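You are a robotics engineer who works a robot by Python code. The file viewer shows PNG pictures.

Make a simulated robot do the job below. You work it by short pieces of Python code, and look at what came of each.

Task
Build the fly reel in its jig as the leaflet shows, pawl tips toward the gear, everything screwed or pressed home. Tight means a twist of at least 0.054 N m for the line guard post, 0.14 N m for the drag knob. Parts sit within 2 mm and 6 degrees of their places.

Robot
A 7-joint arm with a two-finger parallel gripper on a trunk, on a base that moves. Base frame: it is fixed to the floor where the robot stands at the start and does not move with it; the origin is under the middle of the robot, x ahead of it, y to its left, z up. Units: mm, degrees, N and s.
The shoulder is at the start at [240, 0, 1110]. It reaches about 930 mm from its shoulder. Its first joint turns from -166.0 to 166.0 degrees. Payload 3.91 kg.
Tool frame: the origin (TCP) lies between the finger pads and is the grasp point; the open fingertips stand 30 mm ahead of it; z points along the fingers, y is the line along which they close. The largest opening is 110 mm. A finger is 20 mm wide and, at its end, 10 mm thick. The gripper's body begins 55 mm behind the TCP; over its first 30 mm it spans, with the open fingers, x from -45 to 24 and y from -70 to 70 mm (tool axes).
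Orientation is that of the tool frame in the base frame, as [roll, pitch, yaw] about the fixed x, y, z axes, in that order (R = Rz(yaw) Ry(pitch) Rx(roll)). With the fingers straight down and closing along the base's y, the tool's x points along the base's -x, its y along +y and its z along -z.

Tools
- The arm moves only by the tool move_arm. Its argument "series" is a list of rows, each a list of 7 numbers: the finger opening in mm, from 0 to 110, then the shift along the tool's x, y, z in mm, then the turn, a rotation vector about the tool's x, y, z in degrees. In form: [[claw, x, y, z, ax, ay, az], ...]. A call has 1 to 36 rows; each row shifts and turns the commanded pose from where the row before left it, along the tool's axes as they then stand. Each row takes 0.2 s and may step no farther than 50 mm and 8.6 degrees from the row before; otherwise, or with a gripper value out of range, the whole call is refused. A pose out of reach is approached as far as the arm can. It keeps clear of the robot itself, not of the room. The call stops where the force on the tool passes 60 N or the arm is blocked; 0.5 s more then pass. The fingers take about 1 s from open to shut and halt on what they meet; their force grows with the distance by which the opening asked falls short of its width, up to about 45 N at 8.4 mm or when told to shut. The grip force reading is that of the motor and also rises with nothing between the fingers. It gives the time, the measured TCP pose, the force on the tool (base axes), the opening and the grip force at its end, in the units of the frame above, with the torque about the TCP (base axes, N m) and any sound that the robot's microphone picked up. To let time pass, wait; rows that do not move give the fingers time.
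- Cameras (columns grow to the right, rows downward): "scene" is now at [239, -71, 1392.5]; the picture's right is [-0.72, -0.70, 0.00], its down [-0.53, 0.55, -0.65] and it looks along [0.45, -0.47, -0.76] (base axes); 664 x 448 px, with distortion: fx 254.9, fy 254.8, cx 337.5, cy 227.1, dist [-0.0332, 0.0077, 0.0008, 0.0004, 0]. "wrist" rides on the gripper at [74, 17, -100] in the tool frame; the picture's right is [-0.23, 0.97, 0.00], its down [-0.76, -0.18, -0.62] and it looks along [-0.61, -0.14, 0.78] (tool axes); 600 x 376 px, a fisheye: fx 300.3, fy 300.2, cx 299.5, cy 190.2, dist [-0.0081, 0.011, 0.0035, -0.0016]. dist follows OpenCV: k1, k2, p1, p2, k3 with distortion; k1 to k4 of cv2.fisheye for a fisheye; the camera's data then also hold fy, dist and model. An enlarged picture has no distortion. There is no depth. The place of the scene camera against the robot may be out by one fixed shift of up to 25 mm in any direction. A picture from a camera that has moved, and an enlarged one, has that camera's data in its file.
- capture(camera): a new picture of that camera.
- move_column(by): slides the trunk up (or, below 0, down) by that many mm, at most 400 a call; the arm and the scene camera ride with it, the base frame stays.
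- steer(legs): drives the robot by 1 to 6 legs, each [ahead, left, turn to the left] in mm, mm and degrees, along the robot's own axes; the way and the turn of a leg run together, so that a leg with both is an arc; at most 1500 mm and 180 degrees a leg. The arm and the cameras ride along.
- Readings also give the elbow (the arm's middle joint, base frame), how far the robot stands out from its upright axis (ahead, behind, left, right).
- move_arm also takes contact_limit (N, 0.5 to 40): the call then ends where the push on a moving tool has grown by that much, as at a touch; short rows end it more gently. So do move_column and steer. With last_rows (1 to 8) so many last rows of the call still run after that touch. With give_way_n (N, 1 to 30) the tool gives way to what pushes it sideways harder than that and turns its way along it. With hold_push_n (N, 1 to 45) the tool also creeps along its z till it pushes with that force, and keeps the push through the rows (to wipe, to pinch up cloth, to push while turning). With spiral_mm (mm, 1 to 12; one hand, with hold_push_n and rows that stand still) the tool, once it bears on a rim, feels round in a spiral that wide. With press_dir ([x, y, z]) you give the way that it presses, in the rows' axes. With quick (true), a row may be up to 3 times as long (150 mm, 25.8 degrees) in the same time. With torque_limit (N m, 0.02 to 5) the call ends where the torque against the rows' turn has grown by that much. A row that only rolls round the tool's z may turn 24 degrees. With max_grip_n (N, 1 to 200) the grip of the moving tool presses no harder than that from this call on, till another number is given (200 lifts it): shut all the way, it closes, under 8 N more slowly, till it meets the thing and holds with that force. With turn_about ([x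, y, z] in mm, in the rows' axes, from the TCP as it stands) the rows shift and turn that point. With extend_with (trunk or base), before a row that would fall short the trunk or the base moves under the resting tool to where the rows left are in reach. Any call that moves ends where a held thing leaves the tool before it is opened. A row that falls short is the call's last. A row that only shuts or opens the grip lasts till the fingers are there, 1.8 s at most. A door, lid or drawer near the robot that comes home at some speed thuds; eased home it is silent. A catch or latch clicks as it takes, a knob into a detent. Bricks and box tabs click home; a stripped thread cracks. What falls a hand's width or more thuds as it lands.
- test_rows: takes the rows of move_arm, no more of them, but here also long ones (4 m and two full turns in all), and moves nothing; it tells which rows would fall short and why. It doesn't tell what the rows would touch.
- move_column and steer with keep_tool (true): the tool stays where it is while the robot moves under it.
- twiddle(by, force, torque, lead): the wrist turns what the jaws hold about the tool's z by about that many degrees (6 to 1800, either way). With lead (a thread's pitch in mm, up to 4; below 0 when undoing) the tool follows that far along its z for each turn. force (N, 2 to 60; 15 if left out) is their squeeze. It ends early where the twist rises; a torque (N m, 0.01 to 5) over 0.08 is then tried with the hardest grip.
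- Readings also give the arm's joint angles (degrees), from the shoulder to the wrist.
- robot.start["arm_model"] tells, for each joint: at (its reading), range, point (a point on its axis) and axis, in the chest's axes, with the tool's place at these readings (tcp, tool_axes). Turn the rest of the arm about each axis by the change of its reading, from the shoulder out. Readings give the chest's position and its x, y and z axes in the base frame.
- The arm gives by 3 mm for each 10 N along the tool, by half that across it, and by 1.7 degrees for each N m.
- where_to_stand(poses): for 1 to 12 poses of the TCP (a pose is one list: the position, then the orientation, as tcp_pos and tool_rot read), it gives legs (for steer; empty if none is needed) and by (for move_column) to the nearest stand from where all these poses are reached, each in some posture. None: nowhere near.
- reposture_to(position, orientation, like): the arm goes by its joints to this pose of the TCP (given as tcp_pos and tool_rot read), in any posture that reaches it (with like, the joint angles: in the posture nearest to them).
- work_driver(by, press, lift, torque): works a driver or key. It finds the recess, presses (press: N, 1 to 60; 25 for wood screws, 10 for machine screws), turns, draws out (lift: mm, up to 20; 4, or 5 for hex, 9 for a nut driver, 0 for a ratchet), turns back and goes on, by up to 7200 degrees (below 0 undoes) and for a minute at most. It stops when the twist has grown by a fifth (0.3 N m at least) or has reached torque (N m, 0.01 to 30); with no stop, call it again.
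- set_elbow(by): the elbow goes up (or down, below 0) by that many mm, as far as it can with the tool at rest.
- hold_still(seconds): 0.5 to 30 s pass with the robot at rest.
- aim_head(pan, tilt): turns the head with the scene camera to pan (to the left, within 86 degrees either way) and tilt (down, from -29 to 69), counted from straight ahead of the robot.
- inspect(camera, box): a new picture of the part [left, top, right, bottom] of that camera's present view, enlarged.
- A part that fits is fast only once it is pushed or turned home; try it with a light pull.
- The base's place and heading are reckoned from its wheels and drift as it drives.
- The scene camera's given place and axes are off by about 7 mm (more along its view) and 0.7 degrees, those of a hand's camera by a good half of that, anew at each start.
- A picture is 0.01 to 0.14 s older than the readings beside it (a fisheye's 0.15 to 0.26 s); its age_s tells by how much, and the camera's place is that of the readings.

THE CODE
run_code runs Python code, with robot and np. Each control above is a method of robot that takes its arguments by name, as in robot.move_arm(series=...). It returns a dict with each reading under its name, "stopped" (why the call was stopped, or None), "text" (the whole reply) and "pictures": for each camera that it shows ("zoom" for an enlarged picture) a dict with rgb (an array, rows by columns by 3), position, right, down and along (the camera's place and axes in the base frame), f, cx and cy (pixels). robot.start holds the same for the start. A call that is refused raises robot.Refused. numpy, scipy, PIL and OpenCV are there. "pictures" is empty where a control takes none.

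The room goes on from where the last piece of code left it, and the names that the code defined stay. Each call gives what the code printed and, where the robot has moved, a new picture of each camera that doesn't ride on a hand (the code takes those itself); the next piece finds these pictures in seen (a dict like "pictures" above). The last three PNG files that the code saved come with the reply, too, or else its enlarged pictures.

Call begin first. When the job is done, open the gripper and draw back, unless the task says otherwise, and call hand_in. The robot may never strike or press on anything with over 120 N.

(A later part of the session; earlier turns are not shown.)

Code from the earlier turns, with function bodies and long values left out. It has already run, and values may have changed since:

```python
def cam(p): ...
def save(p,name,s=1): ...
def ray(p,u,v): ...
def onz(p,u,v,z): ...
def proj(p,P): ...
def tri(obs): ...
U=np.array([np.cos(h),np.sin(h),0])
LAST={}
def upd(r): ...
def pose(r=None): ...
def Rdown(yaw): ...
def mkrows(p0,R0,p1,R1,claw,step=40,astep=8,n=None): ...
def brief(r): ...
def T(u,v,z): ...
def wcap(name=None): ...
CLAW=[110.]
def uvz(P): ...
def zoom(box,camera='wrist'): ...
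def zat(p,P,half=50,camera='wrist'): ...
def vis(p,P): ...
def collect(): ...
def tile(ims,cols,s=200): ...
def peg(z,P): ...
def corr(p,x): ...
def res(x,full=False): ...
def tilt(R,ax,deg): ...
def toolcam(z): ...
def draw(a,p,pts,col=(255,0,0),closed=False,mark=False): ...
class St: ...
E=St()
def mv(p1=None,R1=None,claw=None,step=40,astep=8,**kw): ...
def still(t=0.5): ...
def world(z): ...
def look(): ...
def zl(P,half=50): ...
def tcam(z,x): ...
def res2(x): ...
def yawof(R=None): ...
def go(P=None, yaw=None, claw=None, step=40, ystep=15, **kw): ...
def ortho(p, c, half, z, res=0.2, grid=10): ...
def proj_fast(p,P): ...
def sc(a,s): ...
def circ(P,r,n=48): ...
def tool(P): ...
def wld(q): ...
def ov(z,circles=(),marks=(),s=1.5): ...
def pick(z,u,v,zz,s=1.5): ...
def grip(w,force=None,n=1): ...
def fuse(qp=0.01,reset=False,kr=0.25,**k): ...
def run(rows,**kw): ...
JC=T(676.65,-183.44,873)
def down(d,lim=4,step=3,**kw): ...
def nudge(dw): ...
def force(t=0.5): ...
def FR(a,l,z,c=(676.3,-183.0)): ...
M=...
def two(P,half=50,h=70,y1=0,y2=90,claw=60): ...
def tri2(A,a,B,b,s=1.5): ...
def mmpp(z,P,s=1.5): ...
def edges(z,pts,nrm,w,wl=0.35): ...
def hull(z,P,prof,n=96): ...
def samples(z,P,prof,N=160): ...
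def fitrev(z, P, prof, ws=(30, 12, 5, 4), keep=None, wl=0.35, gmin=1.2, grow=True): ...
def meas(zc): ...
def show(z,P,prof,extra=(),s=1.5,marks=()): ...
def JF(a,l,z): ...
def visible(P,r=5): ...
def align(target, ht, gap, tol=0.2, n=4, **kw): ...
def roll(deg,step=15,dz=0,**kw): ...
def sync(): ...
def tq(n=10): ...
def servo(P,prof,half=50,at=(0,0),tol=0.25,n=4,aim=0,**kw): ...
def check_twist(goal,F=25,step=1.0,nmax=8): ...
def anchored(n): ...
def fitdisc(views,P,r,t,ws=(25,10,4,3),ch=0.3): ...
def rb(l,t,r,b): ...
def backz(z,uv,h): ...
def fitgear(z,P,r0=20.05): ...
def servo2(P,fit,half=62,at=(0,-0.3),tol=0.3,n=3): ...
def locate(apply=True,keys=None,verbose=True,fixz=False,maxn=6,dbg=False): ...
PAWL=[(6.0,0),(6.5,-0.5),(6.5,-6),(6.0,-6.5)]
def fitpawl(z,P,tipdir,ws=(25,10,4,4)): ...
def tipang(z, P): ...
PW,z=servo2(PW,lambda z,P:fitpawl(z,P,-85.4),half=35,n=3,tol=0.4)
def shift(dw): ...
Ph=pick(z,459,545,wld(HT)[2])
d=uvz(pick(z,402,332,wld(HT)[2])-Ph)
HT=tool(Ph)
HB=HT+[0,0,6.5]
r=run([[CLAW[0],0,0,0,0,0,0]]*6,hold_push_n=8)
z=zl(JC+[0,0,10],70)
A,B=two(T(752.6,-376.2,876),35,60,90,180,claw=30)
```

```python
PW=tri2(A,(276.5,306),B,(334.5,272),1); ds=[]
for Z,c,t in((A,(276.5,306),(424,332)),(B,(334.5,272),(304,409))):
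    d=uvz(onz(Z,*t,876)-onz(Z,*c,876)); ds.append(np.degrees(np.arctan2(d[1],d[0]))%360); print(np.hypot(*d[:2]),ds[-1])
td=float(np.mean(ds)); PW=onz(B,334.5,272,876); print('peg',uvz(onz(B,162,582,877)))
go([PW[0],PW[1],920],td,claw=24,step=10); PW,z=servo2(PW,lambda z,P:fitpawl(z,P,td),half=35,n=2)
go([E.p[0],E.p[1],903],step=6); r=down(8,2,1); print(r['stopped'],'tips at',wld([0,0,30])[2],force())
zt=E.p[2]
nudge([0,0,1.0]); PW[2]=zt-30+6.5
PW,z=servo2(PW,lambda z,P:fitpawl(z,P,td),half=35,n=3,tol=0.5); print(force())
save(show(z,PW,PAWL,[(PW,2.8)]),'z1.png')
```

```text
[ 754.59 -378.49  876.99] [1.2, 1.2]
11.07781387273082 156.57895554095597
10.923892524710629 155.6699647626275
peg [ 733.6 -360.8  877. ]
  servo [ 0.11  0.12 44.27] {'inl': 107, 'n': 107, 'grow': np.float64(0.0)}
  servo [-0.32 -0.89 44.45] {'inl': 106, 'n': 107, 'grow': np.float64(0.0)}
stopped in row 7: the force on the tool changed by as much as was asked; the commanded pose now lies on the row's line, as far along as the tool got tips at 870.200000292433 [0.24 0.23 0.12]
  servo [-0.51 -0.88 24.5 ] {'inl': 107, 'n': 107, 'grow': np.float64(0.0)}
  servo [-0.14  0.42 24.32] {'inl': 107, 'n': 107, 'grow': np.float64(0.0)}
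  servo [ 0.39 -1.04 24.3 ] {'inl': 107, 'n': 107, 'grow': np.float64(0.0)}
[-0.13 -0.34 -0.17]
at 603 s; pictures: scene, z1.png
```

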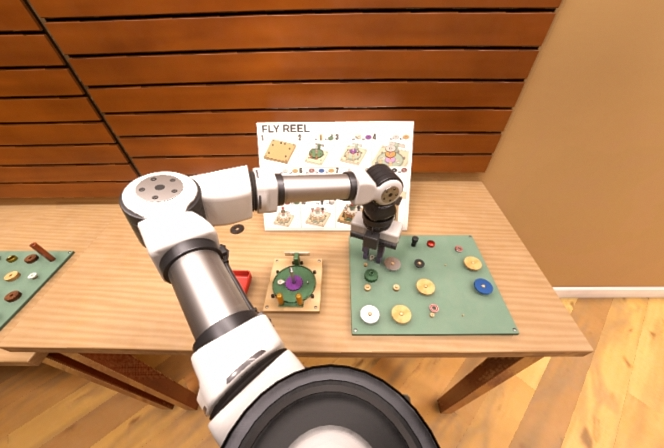

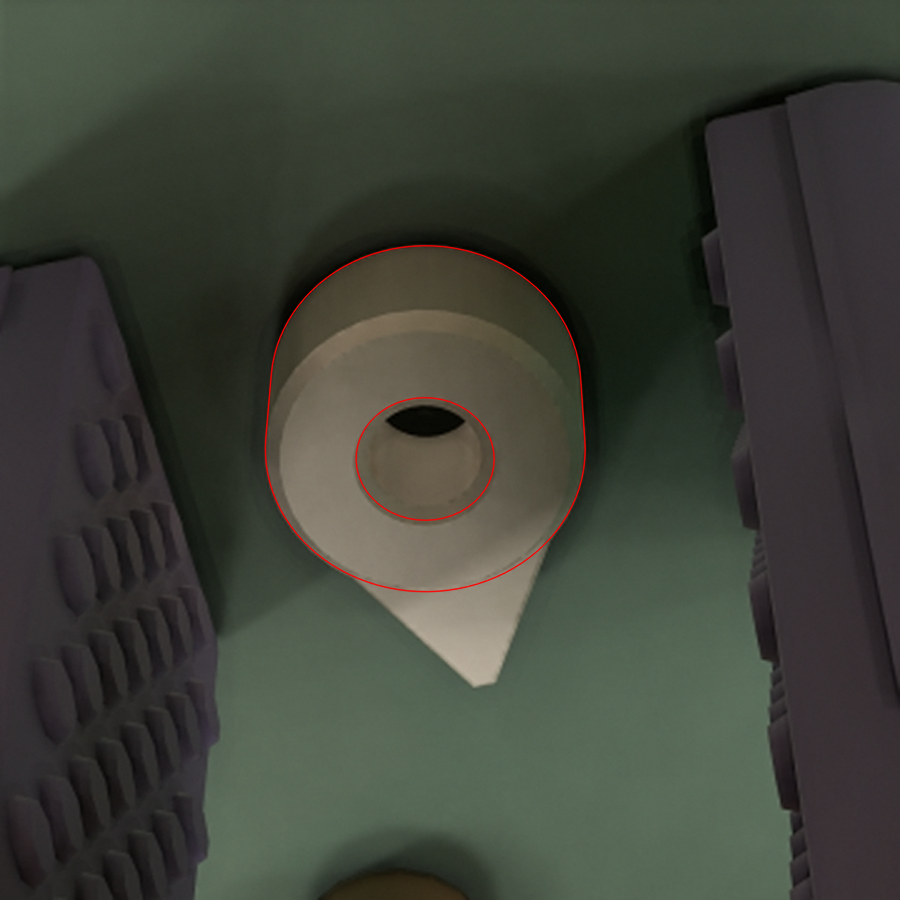

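```python
HT=tool(PW); HT[1]=-0.2
grip(17); grip(0,14); still(); brief(LAST)
go(E.p+[0,0,12],step=4); go([E.p[0],E.p[1],985],step=20)
go([M['pinR'][0],M['pinR'][1],985],88.7,step=30); go([M['pinR'][0],M['pinR'][1],940],88.7,step=12); still(); locate(dbg=True)
z=zl(wld(HT+[0,0,8]),45); save(ov(z,[(wld(HT),2.8),(wld(HT),6),(M['pinR'],1)],[wld(HT+[-11.1,0,0])]),'z1.png')
```

```text
{'time_s': 605.5, 'tcp_pos': [533.1, -653.1, 900.9], 'tool_rot': [179.9, 0.0, -48.0], 'contact_force': [0.6, -0.6, 0.5], 'torque': [-0.02, 0.03, 0.02], 'gripper_width': 12.9, 'finger_force': 12.3, 'stopped': None}
    ['mean force: [0.35, 0.19, 0.22]']
  locate [ 0.27 -0.38  0.26] [('nr', 0.17), ('fr', 0.07), ('tr', 0.11), ('snr', 0.14), ('sfr', 0.22)] []
at 612 s; pictures: scene, z1.png
```

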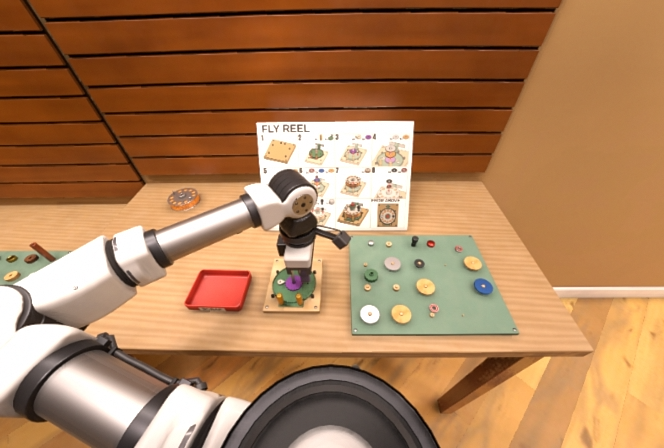

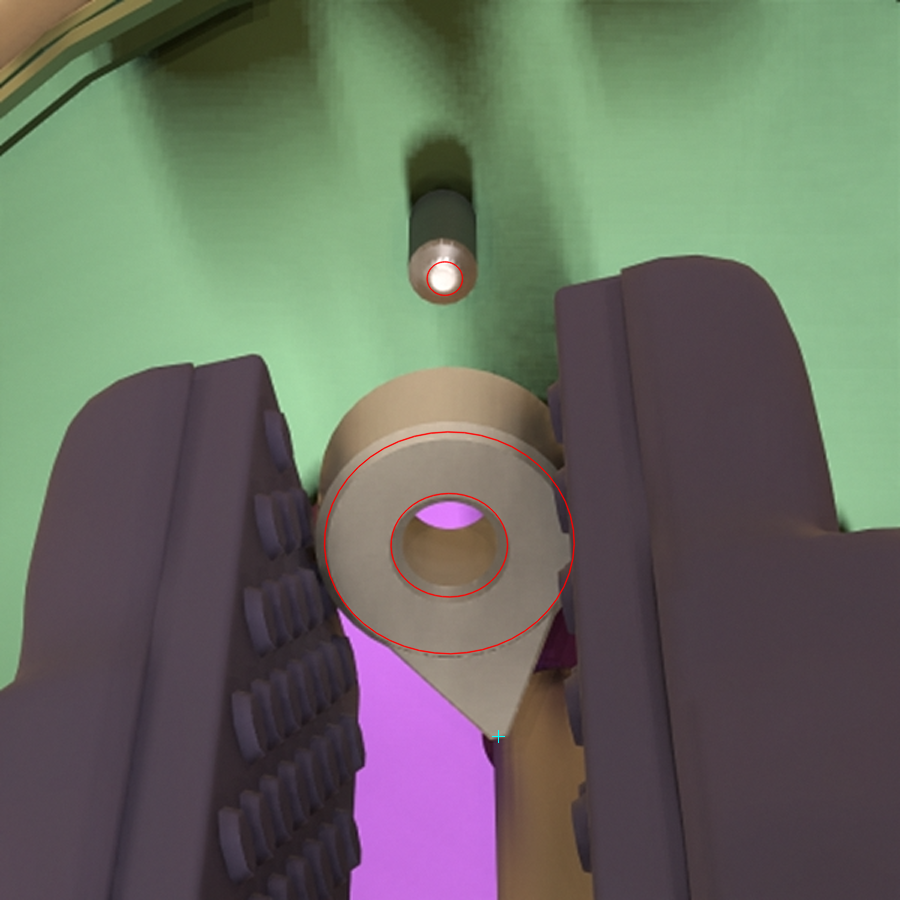

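```python
HT=tool(pick(z,449.5,549,wld(HT)[2])); M['pinR']=pick(z,444,277,884.8); HB=HT+[0,0,6.5]
align(M['pinR'],HB,1.5,n=5,tol=0.35,verbose=False)
r=down(12,3,1); print(r['stopped'],force()); locate(); print('bottom',uvz(wld(HB)))
z=zl(wld(HT+[0,0,5]),45); save(ov(z,[(wld(HT),2.8),(M['pinR'],1)],[wld(HT+[-11.1,0,0])]),'z2.png')
```

```text
align err [0.53 0.89 0.46]
stopped in row 6: the force on the tool changed by as much as was asked; the commanded pose now lies on the row's line, as far along as the tool got [-0.43  0.37  0.05]
  locate [-0.19 -0.46 -0.08] [('nr', 0.13), ('fr', 0.1), ('tr', 0.13), ('snr', 0.15)] 
bottom [ 675.56 -216.41  883.88]
at 620 s; pictures: scene, z2.png
```

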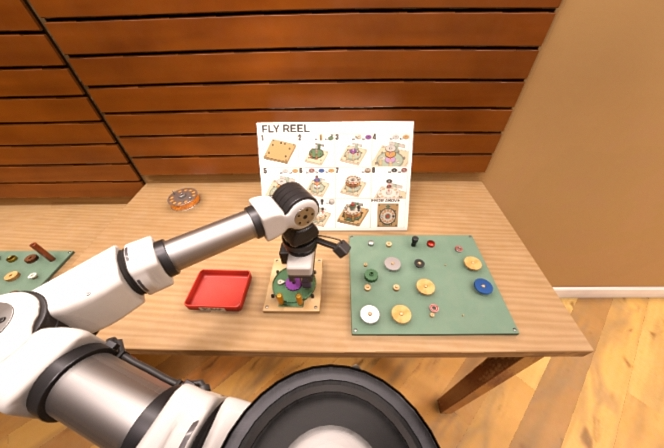

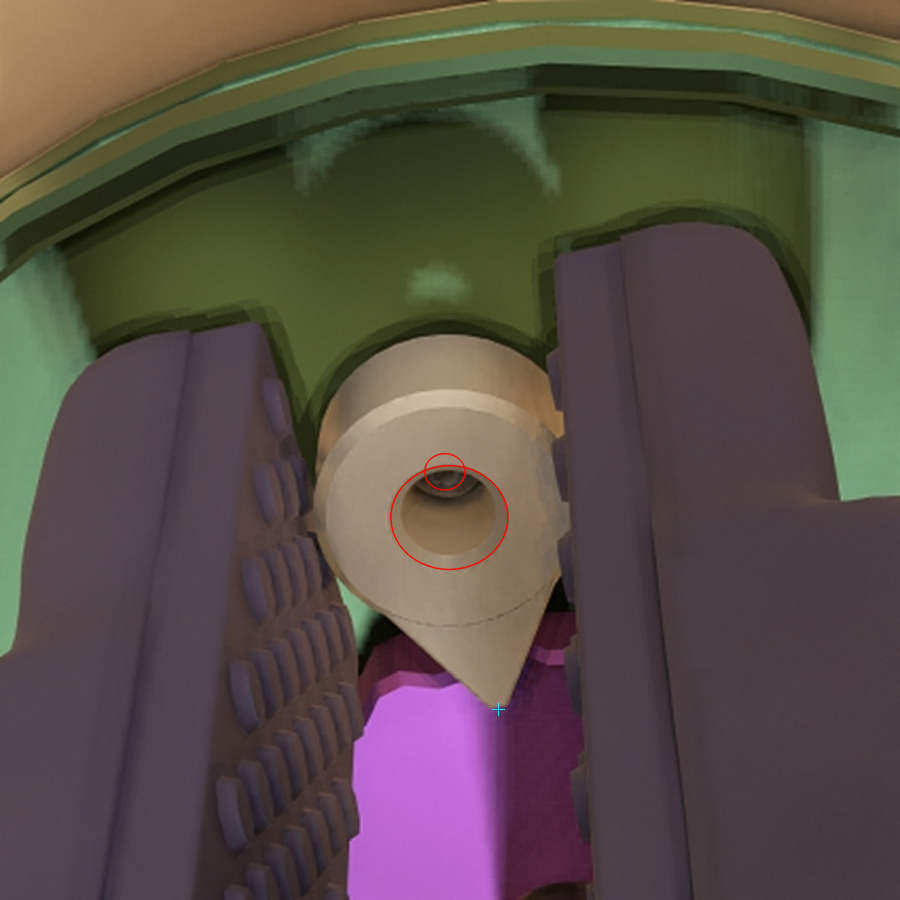

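```python
r=down(10,5,1); print(r['stopped'],force()); locate(); print('bottom',uvz(wld(HB)))
z=zl(wld(HT+[0,0,5]),45); save(ov(z,[(wld(HT),2.8),(M['pinR'],1)],[wld(HT+[-11.1,0,0])]),'z2.png')
```

```text
stopped in row 10: the force on the tool changed by as much as was asked; the commanded pose now lies on the row's line, as far along as the tool got [0.11 0.08 0.49]
  locate [-0.15  0.53  0.02] [('nr', 0.11), ('fr', 0.12), ('tr', 0.18), ('snr', 0.14)] 
bottom [ 675.71 -216.94  877.18]
at 623 s; pictures: scene, z2.png
```

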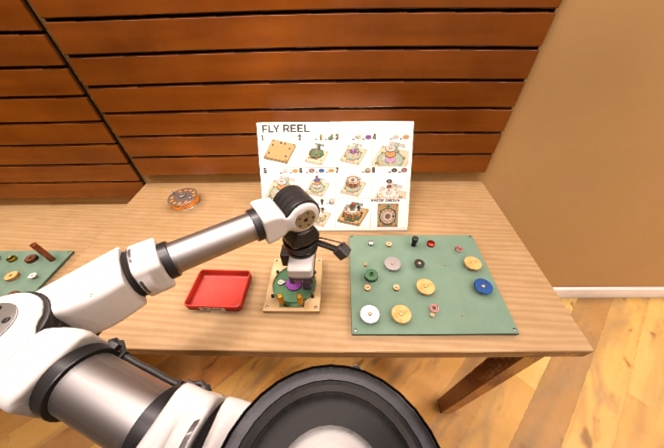

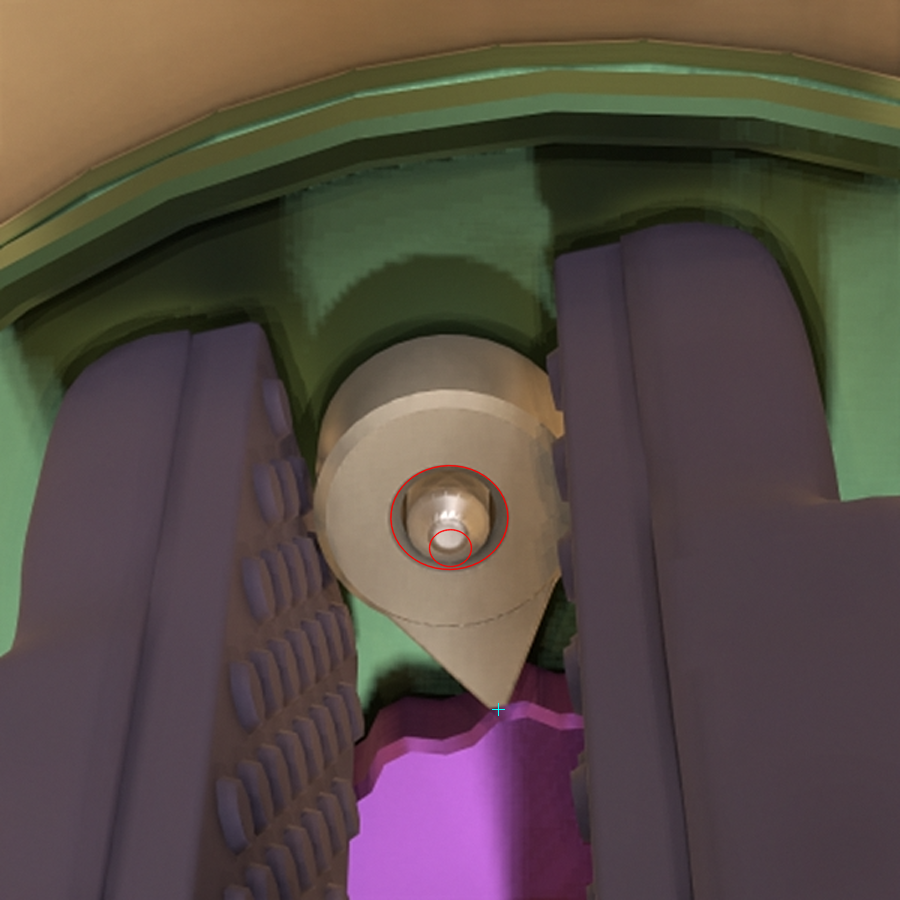

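```python
r=run([[CLAW[0],0,0,0,0,0,0]]*6,hold_push_n=8); print(r['mean force'],r['tcp_pos'])
nudge([0,0,2.3]); print(force())
grip(18); go(E.p+[0,0,15],step=5); go([E.p[0],E.p[1],990],step=20); 
go(T(690,-183,990),0,claw=90); still(); locate()
z=zl(JC+[0,0,10],70); zg=z
im=ortho(z,(676.7,-183.3),45,883.8,0.1); save(im,'z1.png')
```

```text
[-0.05, 0.36, 6.84] [527.6, -473.8, 907.7]
[-0.82  0.36  2.33]
  locate [0.13 0.16 0.93] [('nr', 0.22), ('fr', 0.17), ('fl', 0.09), ('tr', 0.21), ('tl', 0.06)]
at 632 s; pictures: scene, z1.png
```

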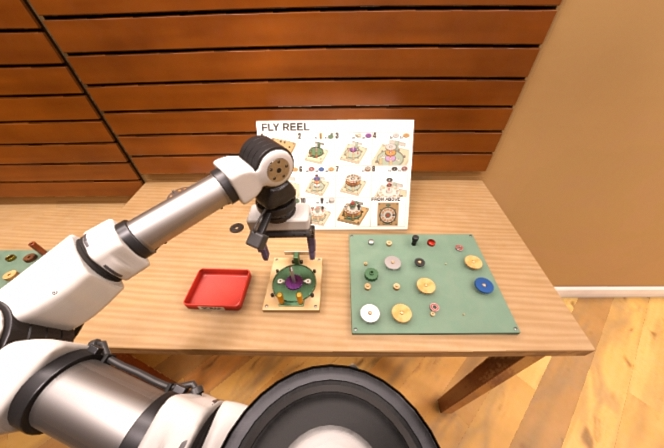

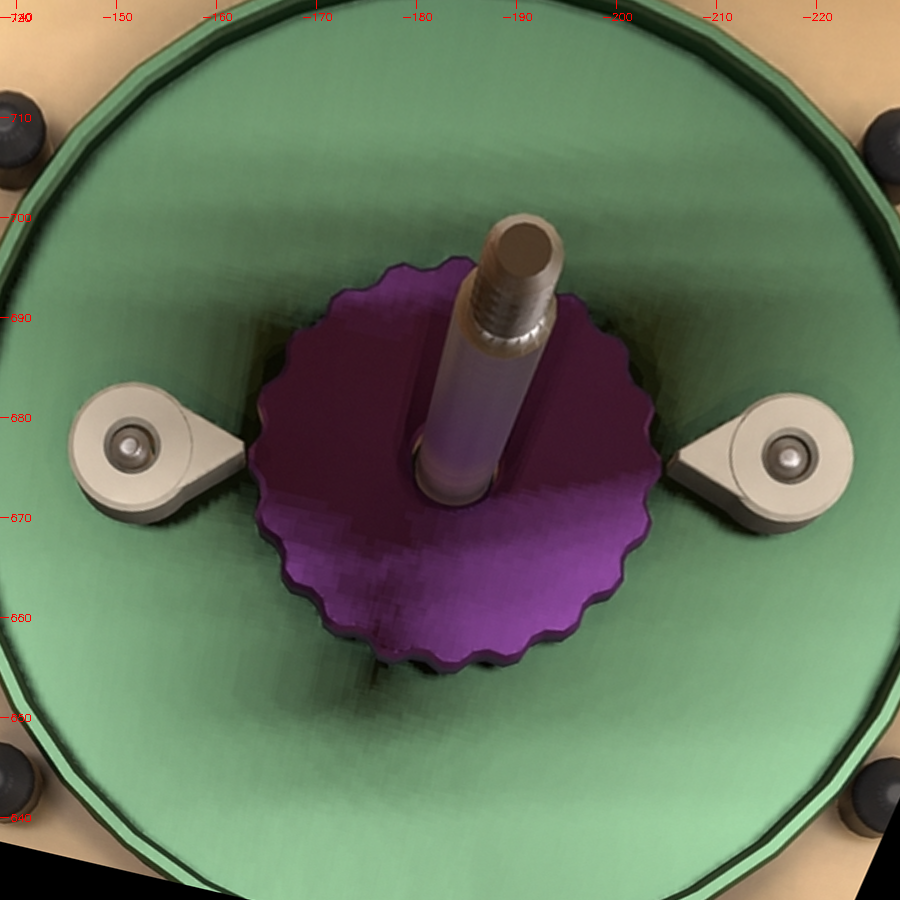

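```python
def fitdisc1(z,P,R=20.9,t=2.5,ws=(30,10,4,3)):
    w=(np.array(P)-z['position'])*[1,1,0]; w/=np.linalg.norm(w)
    Q,info=fitrev(z,P,[(R-0.5,0),(R,-0.5),(R,-t+0.5),(R-0.5,-t)],ws=ws,wl=0.15)
    return Q,info
PC=T(660.5,-491.5,880.5)
go([PC[0],PC[1],990],90,claw=54); go([PC[0],PC[1],930],90,step=20); still()
A=zl(PC,62); Pa,info=fitdisc1(A,PC); print(uvz(Pa),info)
go(None,180); still(); B=zl(PC,62); Pb,info=fitdisc1(B,PC); print(uvz(Pb),info)
go(None,0); still(); C=zl(PC,62); Pc,info=fitdisc1(C,PC); print(uvz(Pc),info)
save(ov(A,[(Pa,20.4),(Pa,5),(Pa-[0,0,2.5],20.4,(0,0,255))]),'z1.png')
```

```text
[ 661.12 -493.73  880.5 ] {'inl': 160, 'n': 160, 'grow': np.float64(-0.19)}
[ 661.4  -493.61  880.5 ] {'inl': 160, 'n': 160, 'grow': np.float64(-0.04)}
[ 661.91 -493.7   880.5 ] {'inl': 160, 'n': 160, 'grow': np.float64(-0.09)}
at 645 s; pictures: scene, z1.png
```

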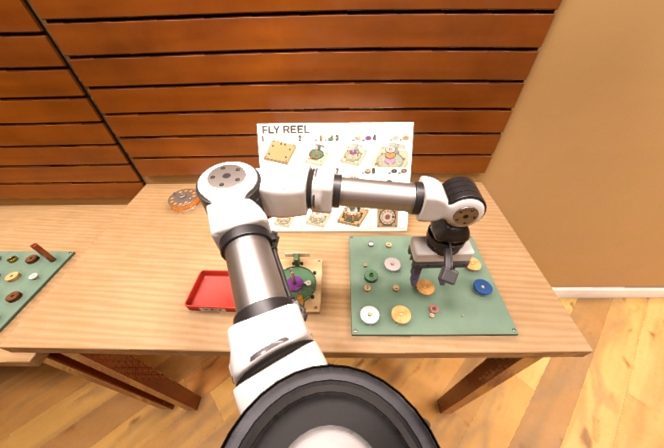

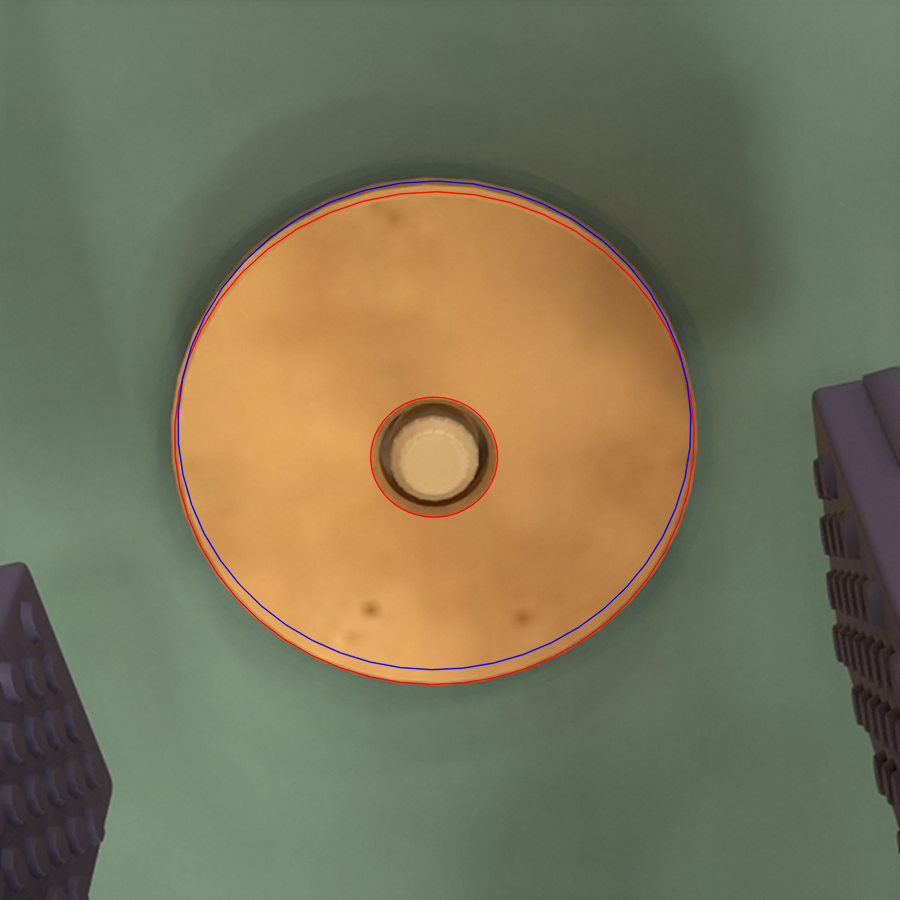

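```python
def pick_disc(P,t,yaw,R=20.8,F=14,under=1.7,half=62,op=10):
    P=np.array(P,float); fit=lambda z,Q:fitdisc1(z,Q,R,t)
    if np.linalg.norm((E.p-P)[:2])>5 or E.p[2]>935:
        go([E.p[0],E.p[1],max(990,E.p[2])],step=25); go([P[0],P[1],990],yaw,claw=2*R+op)
    go([P[0],P[1],925],yaw,claw=2*R+op,step=20); still(); z=zl(P,half); P,info=fitdisc1(z,P,R,t,ws=(60,30,10,4,3)); print('found',uvz(P),info)
    assert info['inl']>100 and abs(info['grow'])<0.7
    zt=P[2]-t-under+30
    go([P[0],P[1],zt+4],yaw,step=8); r=down(E.p[2]-zt,3,2); assert not r['stopped']
    P,z=servo2(P,fit,half=half,tol=0.55,n=4); ht=tool(P)
    grip(2*R+4); grip(0,F); print('grip',LAST['gripper_width'],LAST['finger_force'],force())
    r=down(-8,6,2); print('lift',r['stopped'],force())
    go([E.p[0],E.p[1],990],step=20); still()
    z=zl(wld(ht),half); Q,info=fitdisc1(z,wld(ht),R,t,ws=(15,6,3)); print('held',tool(Q),info)
    return tool(Q),ov(z,[(Q,R-0.4),(Q,5)],s=1)
def over_spindle(ht,t,yaw=88.7):
    go([M['sp'][0],M['sp'][1],990],yaw,step=30)
    align(M['sp'],ht+[0,0,t],2,n=4,tol=0.5,verbose=False)
    z=zl(wld(ht),30); return z,ov(z,[(M['sp'],2,(0,255,255)),(wld(ht),5)],s=1)
M['sp']=T(676.5,-183.7,940.9)
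HT,a=pick_disc(T(661.5,-493.7,880.7),2.6,0)
z,b=over_spindle(HT,2.6); save(np.hstack([a,b]),'t.png')
```

```text
found [ 662.19 -493.63  880.7 ] {'inl': 160, 'n': 160, 'grow': np.float64(0.02)}
  servo [ 1.18  0.39 25.49] {'inl': 156, 'n': 160, 'grow': np.float64(0.04)}
  servo [-0.36 -0.   25.75] {'inl': 160, 'n': 160, 'grow': np.float64(0.11)}
grip 42.4 12.0 [-0.49 -0.34 -0.09]
lift None [ 0.25  0.16 -0.2 ]
held [-0.48 -0.22 25.75] {'inl': 150, 'n': 160, 'grow': np.float64(0.14)}
align err [ 0.05  0.09 -0.04]
at 665 s; pictures: scene, t.png
```

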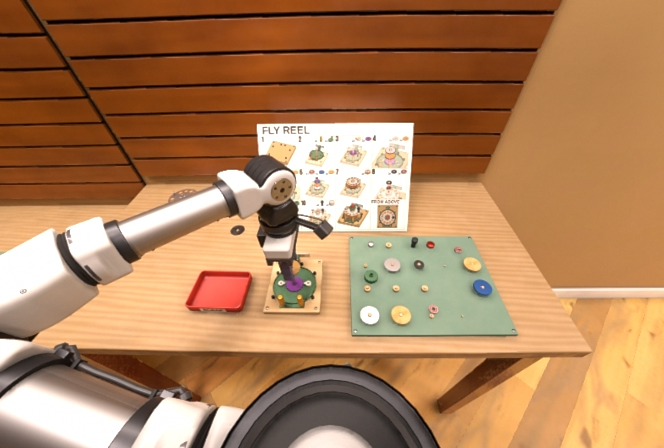

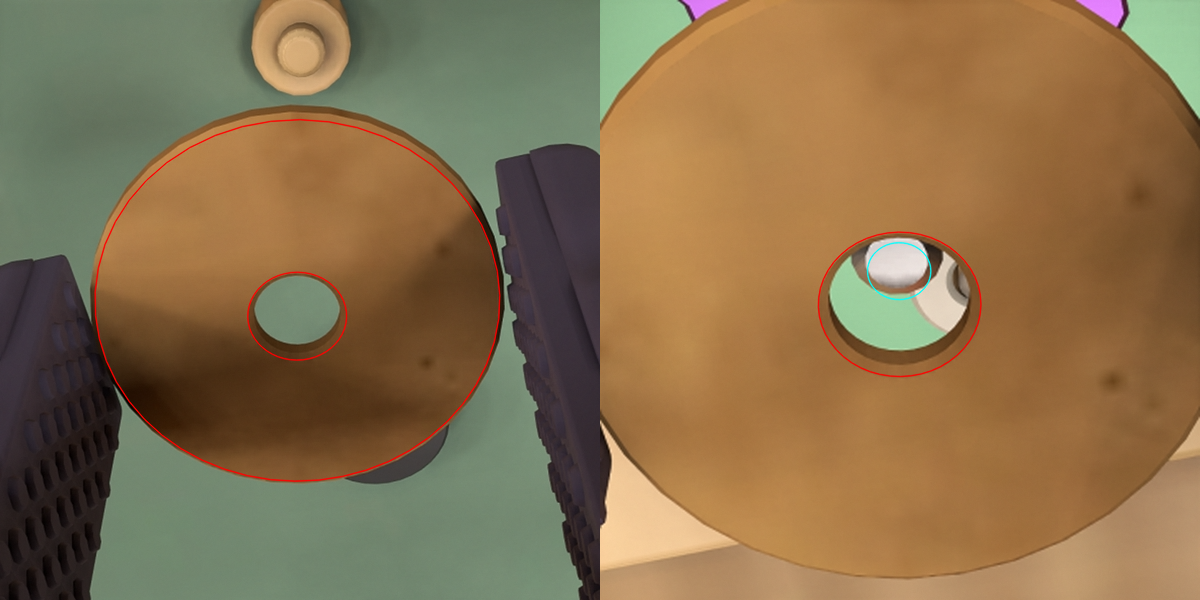

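```python
M['sp']=pick(z,297,258,940.9,1); print(uvz(M['sp']))
def insert(ht,t,seat,R=20.8,gap=0.6,op=7):
    hb=ht+[0,0,t]
    align(M['sp'],hb,2,n=3,tol=0.5,verbose=False)
    zt=seat+gap+max(30,hb[2])
    for k in range(4):
        r=down(E.p[2]-zt-(0 if k else 3),4,2.5 if k==0 else 1.5); f=force(); locate(verbose=False)
        print('down',bool(r['stopped']),f,'bottom',uvz(wld(hb)))
        if E.p[2]-zt<0.6 or (r['stopped'] and E.p[2]-zt<2): break
        if r['stopped'] and k>=1: return False
    z=zl(wld(ht),70); a=ov(z,[(wld(ht),R-0.4)],s=1)
    grip(2*R+op); go([E.p[0],E.p[1],E.p[2]+10],step=5); go([E.p[0],E.p[1],985],step=20); still(); locate(verbose=False)
    P=np.array([M['sp'][0],M['sp'][1],seat+t]); z=zl(P+[0,0,10],62)
    return z,np.hstack([a,ov(z,[(P,R-0.4),(M['sp'],2,(0,255,255))],s=1)])
out=insert(HT,2.6,882.6); save(out[1],'t.png')
```

```text
[ 676.38 -184.6   940.9 ]
align err [-0.16  0.36 -0.33]
down False [ 0.21  0.75 -0.09] bottom [ 675.88 -184.34  888.07]
down False [-0.17 -0.13 -0.22] bottom [ 675.86 -184.15  884.51]
at 676 s; pictures: scene, t.png
```

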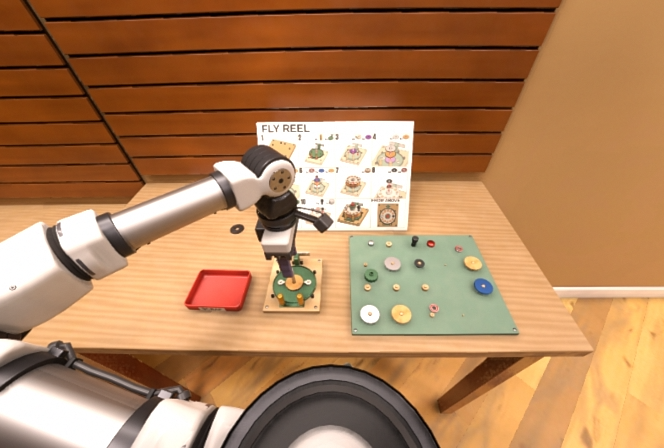

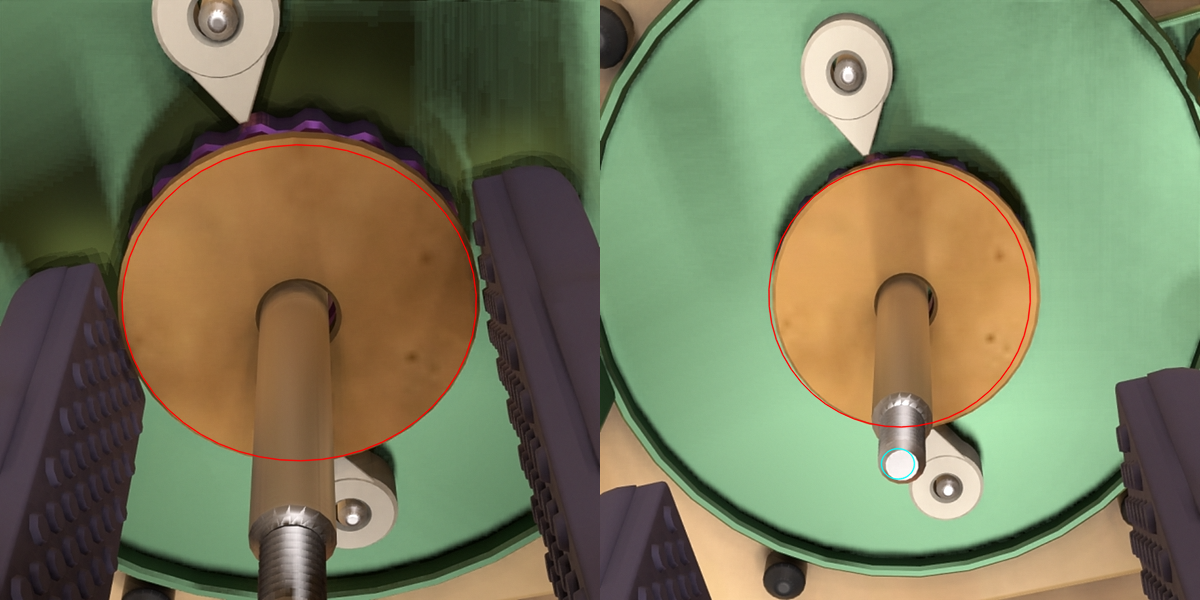

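```python
M['sp']=pick(out[0],300.5,464,940.9,1); print(uvz(M['sp']))
HT,a=pick_disc(T(729.8,-425.1,880.1),2.0,88.7)
z,b=over_spindle(HT,2.0); save(np.hstack([a,b]),'t.png')
```

```text
[ 676.04 -184.45  940.9 ]
found [ 729.97 -428.01  880.1 ] {'inl': 118, 'n': 160, 'grow': np.float64(-0.42)}
  servo [ 0.02 -0.43 26.57] {'inl': 116, 'n': 159, 'grow': np.float64(-0.42)}
grip 40.5 13.2 [-0.28 -0.2   0.05]
lift None [-0.08 -0.23  0.35]
held [-0.09 -0.2  26.57] {'inl': 119, 'n': 160, 'grow': np.float64(-0.34)}
align err [-0.1   0.44  0.25]
at 693 s; pictures: scene, t.png
```

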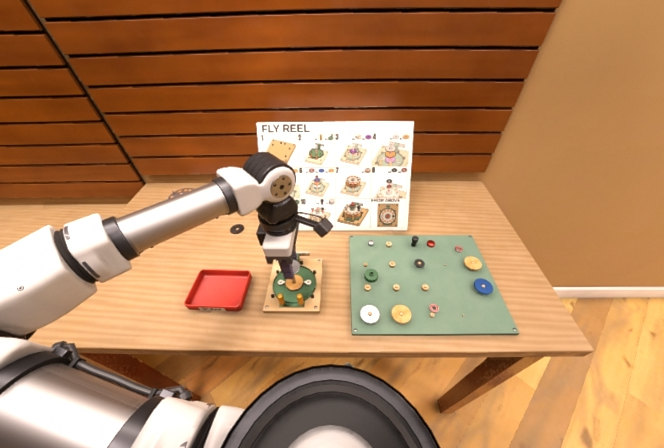

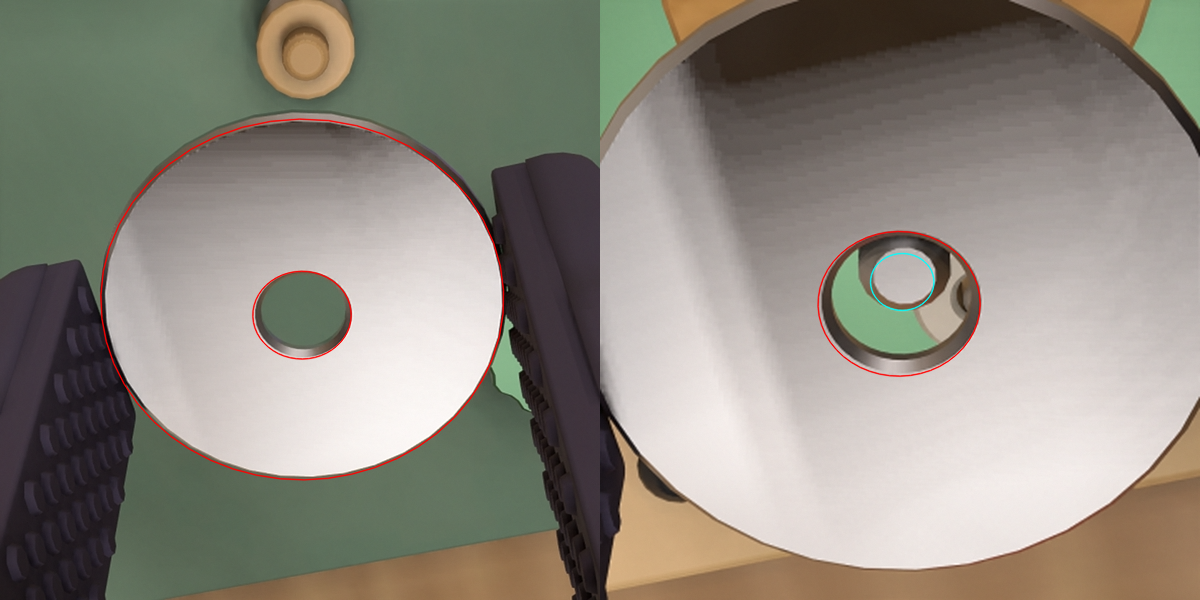

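```python
out=insert(HT,2.0,885.2); save(out[1],'z1.png')
HT,a=pick_disc(T(594.5,-423.5,880.7),2.6,88.7)
z,b=over_spindle(HT,2.6); save(np.hstack([a,b]),'z2.png')
```

```text
align err [-0.3  -0.47 -0.03]
down False [-0.3  -0.3   0.02] bottom [ 676.88 -184.16  890.17]
down False [ 0.04 -0.26 -0.66] bottom [ 676.73 -184.65  887.09]
found [ 595.13 -424.4   880.7 ] {'inl': 160, 'n': 160, 'grow': np.float64(0.03)}
  servo [ 0.32 -0.01 25.82] {'inl': 160, 'n': 160, 'grow': np.float64(0.01)}
grip 40.6 12.2 [ 0.08 -0.17 -0.01]
lift None [-0.06 -0.25 -0.03]
held [ 0.43 -0.15 25.82] {'inl': 143, 'n': 157, 'grow': np.float64(-0.02)}
align err [-0.51 -0.09 -0.07]
at 725 s; pictures: scene, z1.png, z2.png
```

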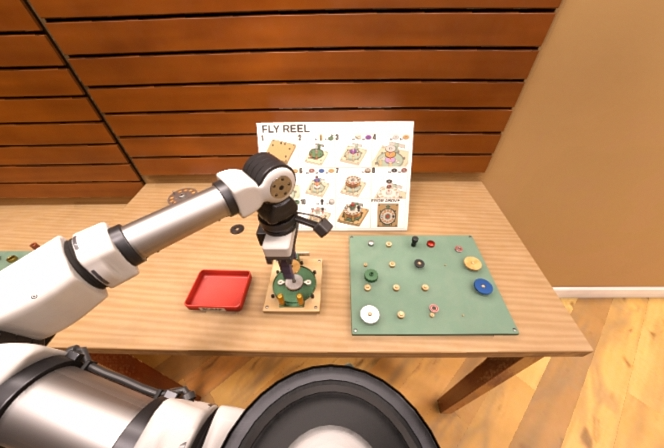

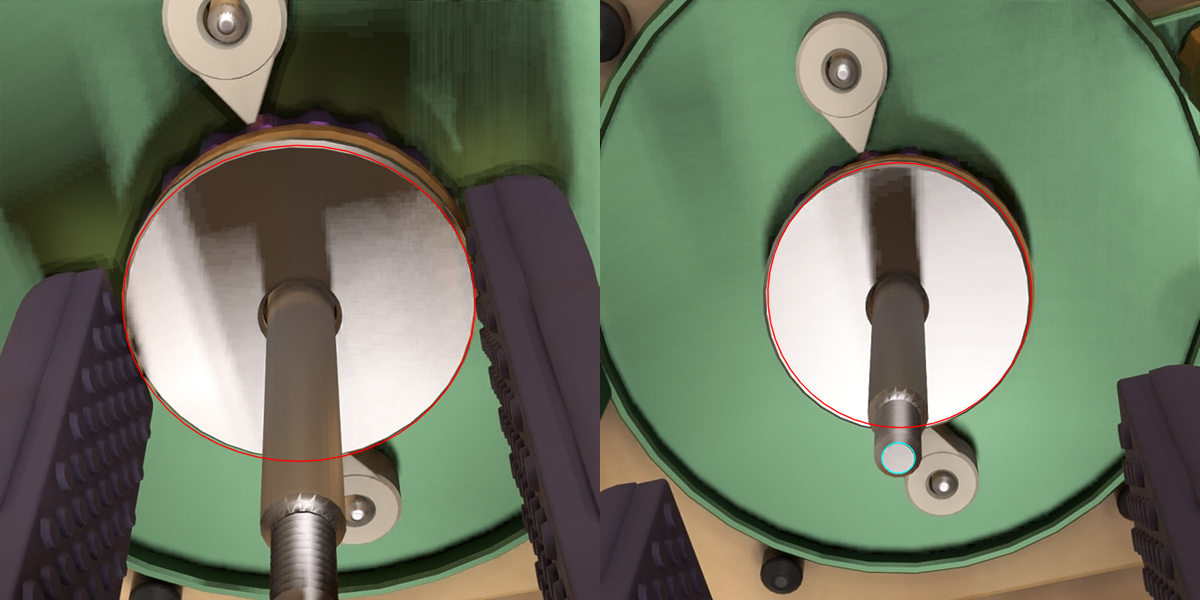

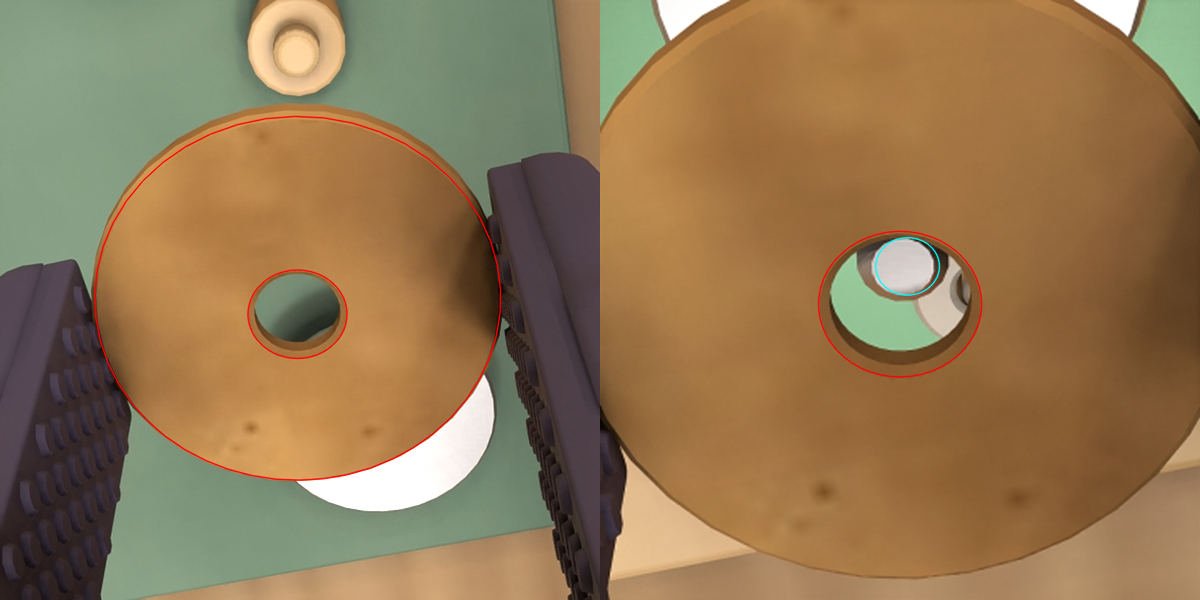

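```python
out=insert(HT,2.6,887.2); save(out[1],'z1.png')
HT,a=pick_disc(T(595.4,-354.8,880.1),2.0,88.7)
z,b=over_spindle(HT,2.0); save(np.hstack([a,b]),'z2.png')
```

```text
align err [-0.28  0.17  0.17]
down False [-0.05  0.   -0.15] bottom [ 676.34 -184.41  891.84]
down False [-0.01 -0.24  0.4 ] bottom [ 676.32 -184.36  889.3 ]
found [ 597.3  -355.44  880.1 ] {'inl': 148, 'n': 148, 'grow': np.float64(-0.64)}
  servo [-1.09 -0.34 26.28] {'inl': 151, 'n': 156, 'grow': np.float64(-0.65)}
  servo [ 0.97 -0.25 26.36] {'inl': 155, 'n': 156, 'grow': np.float64(-0.65)}
  servo [-0.17  0.94 26.37] {'inl': 154, 'n': 156, 'grow': np.float64(-0.66)}
  servo [-0.21 -0.   26.33] {'inl': 154, 'n': 156, 'grow': np.float64(-0.68)}
grip 40.6 13.0 [ 0.06  0.   -0.25]
lift None [ 0.05 -0.02 -0.12]
held [ 0.37 -0.08 26.33] {'inl': 116, 'n': 147, 'grow': np.float64(-0.23)}
align err [-0.66  0.27  0.  ]
at 757 s; pictures: scene, z1.png, z2.png
```

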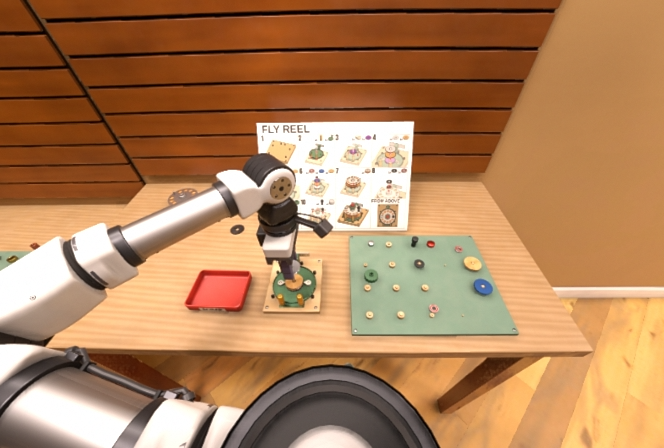

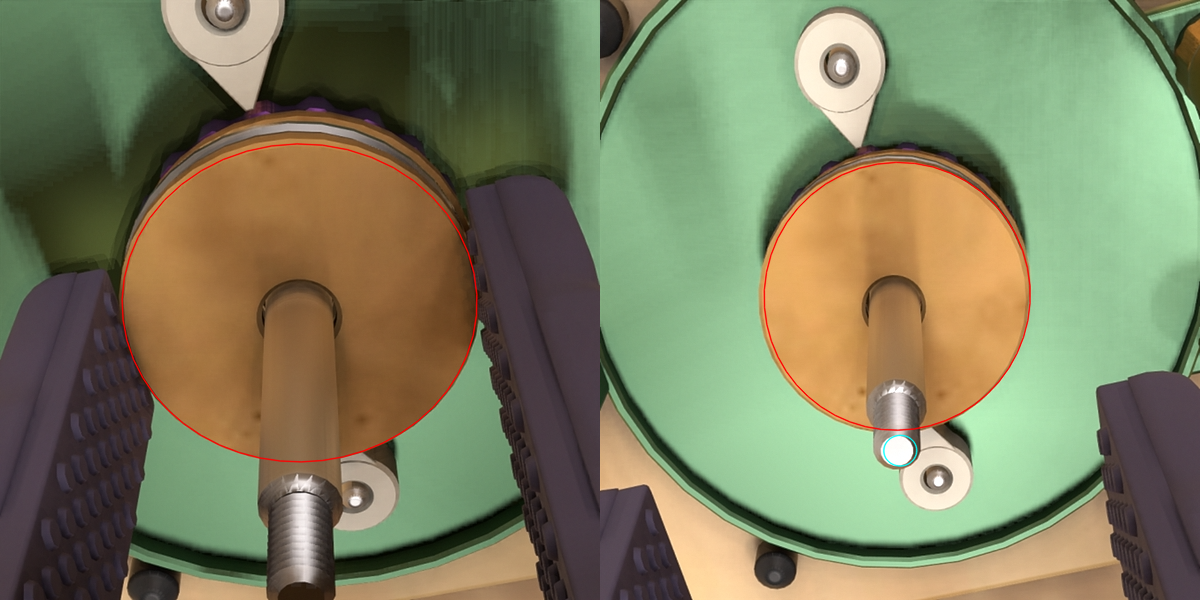

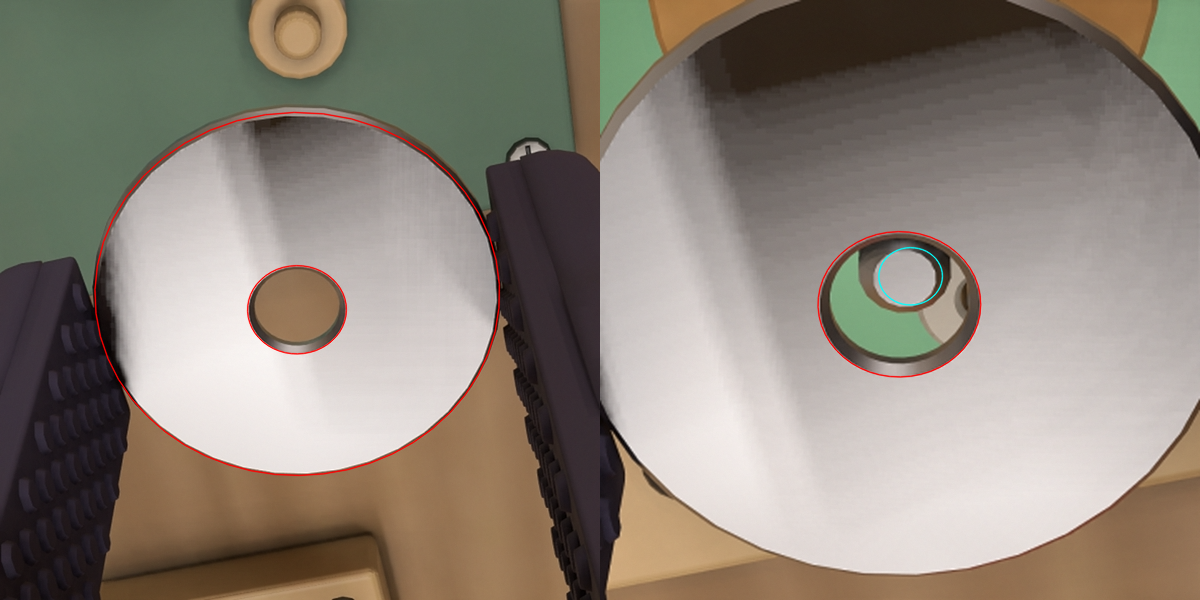

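```python
M['sp']=M['sp']+U*0.3
out=insert(HT,2.0,889.8); save(out[1],'z1.png')
HT,a=pick_disc(T(725.8,-628.5,880.7),2.6,0)
z,b=over_spindle(HT,2.6); save(np.hstack([a,b]),'z2.png')
```

```text
align err [-0.41  0.16  0.11]
down False [-0.06  0.03 -0.36] bottom [ 677.31 -184.68  895.7 ]
down False [-0.18 -0.85  0.89] bottom [ 677.   -185.2   891.77]
found [ 725.17 -630.84  880.7 ] {'inl': 160, 'n': 160, 'grow': np.float64(0.03)}
  servo [-0.5  -0.15 25.9 ] {'inl': 160, 'n': 160, 'grow': np.float64(-0.02)}
grip 42.4 11.0 [-0.29 -0.16 -0.06]
lift None [-0.15 -0.25 -0.18]
held [-0.47 -0.13 25.9 ] {'inl': 152, 'n': 159, 'grow': np.float64(-0.02)}
align err [ 0.11 -0.29  0.33]
at 791 s; pictures: scene, z1.png, z2.png
```

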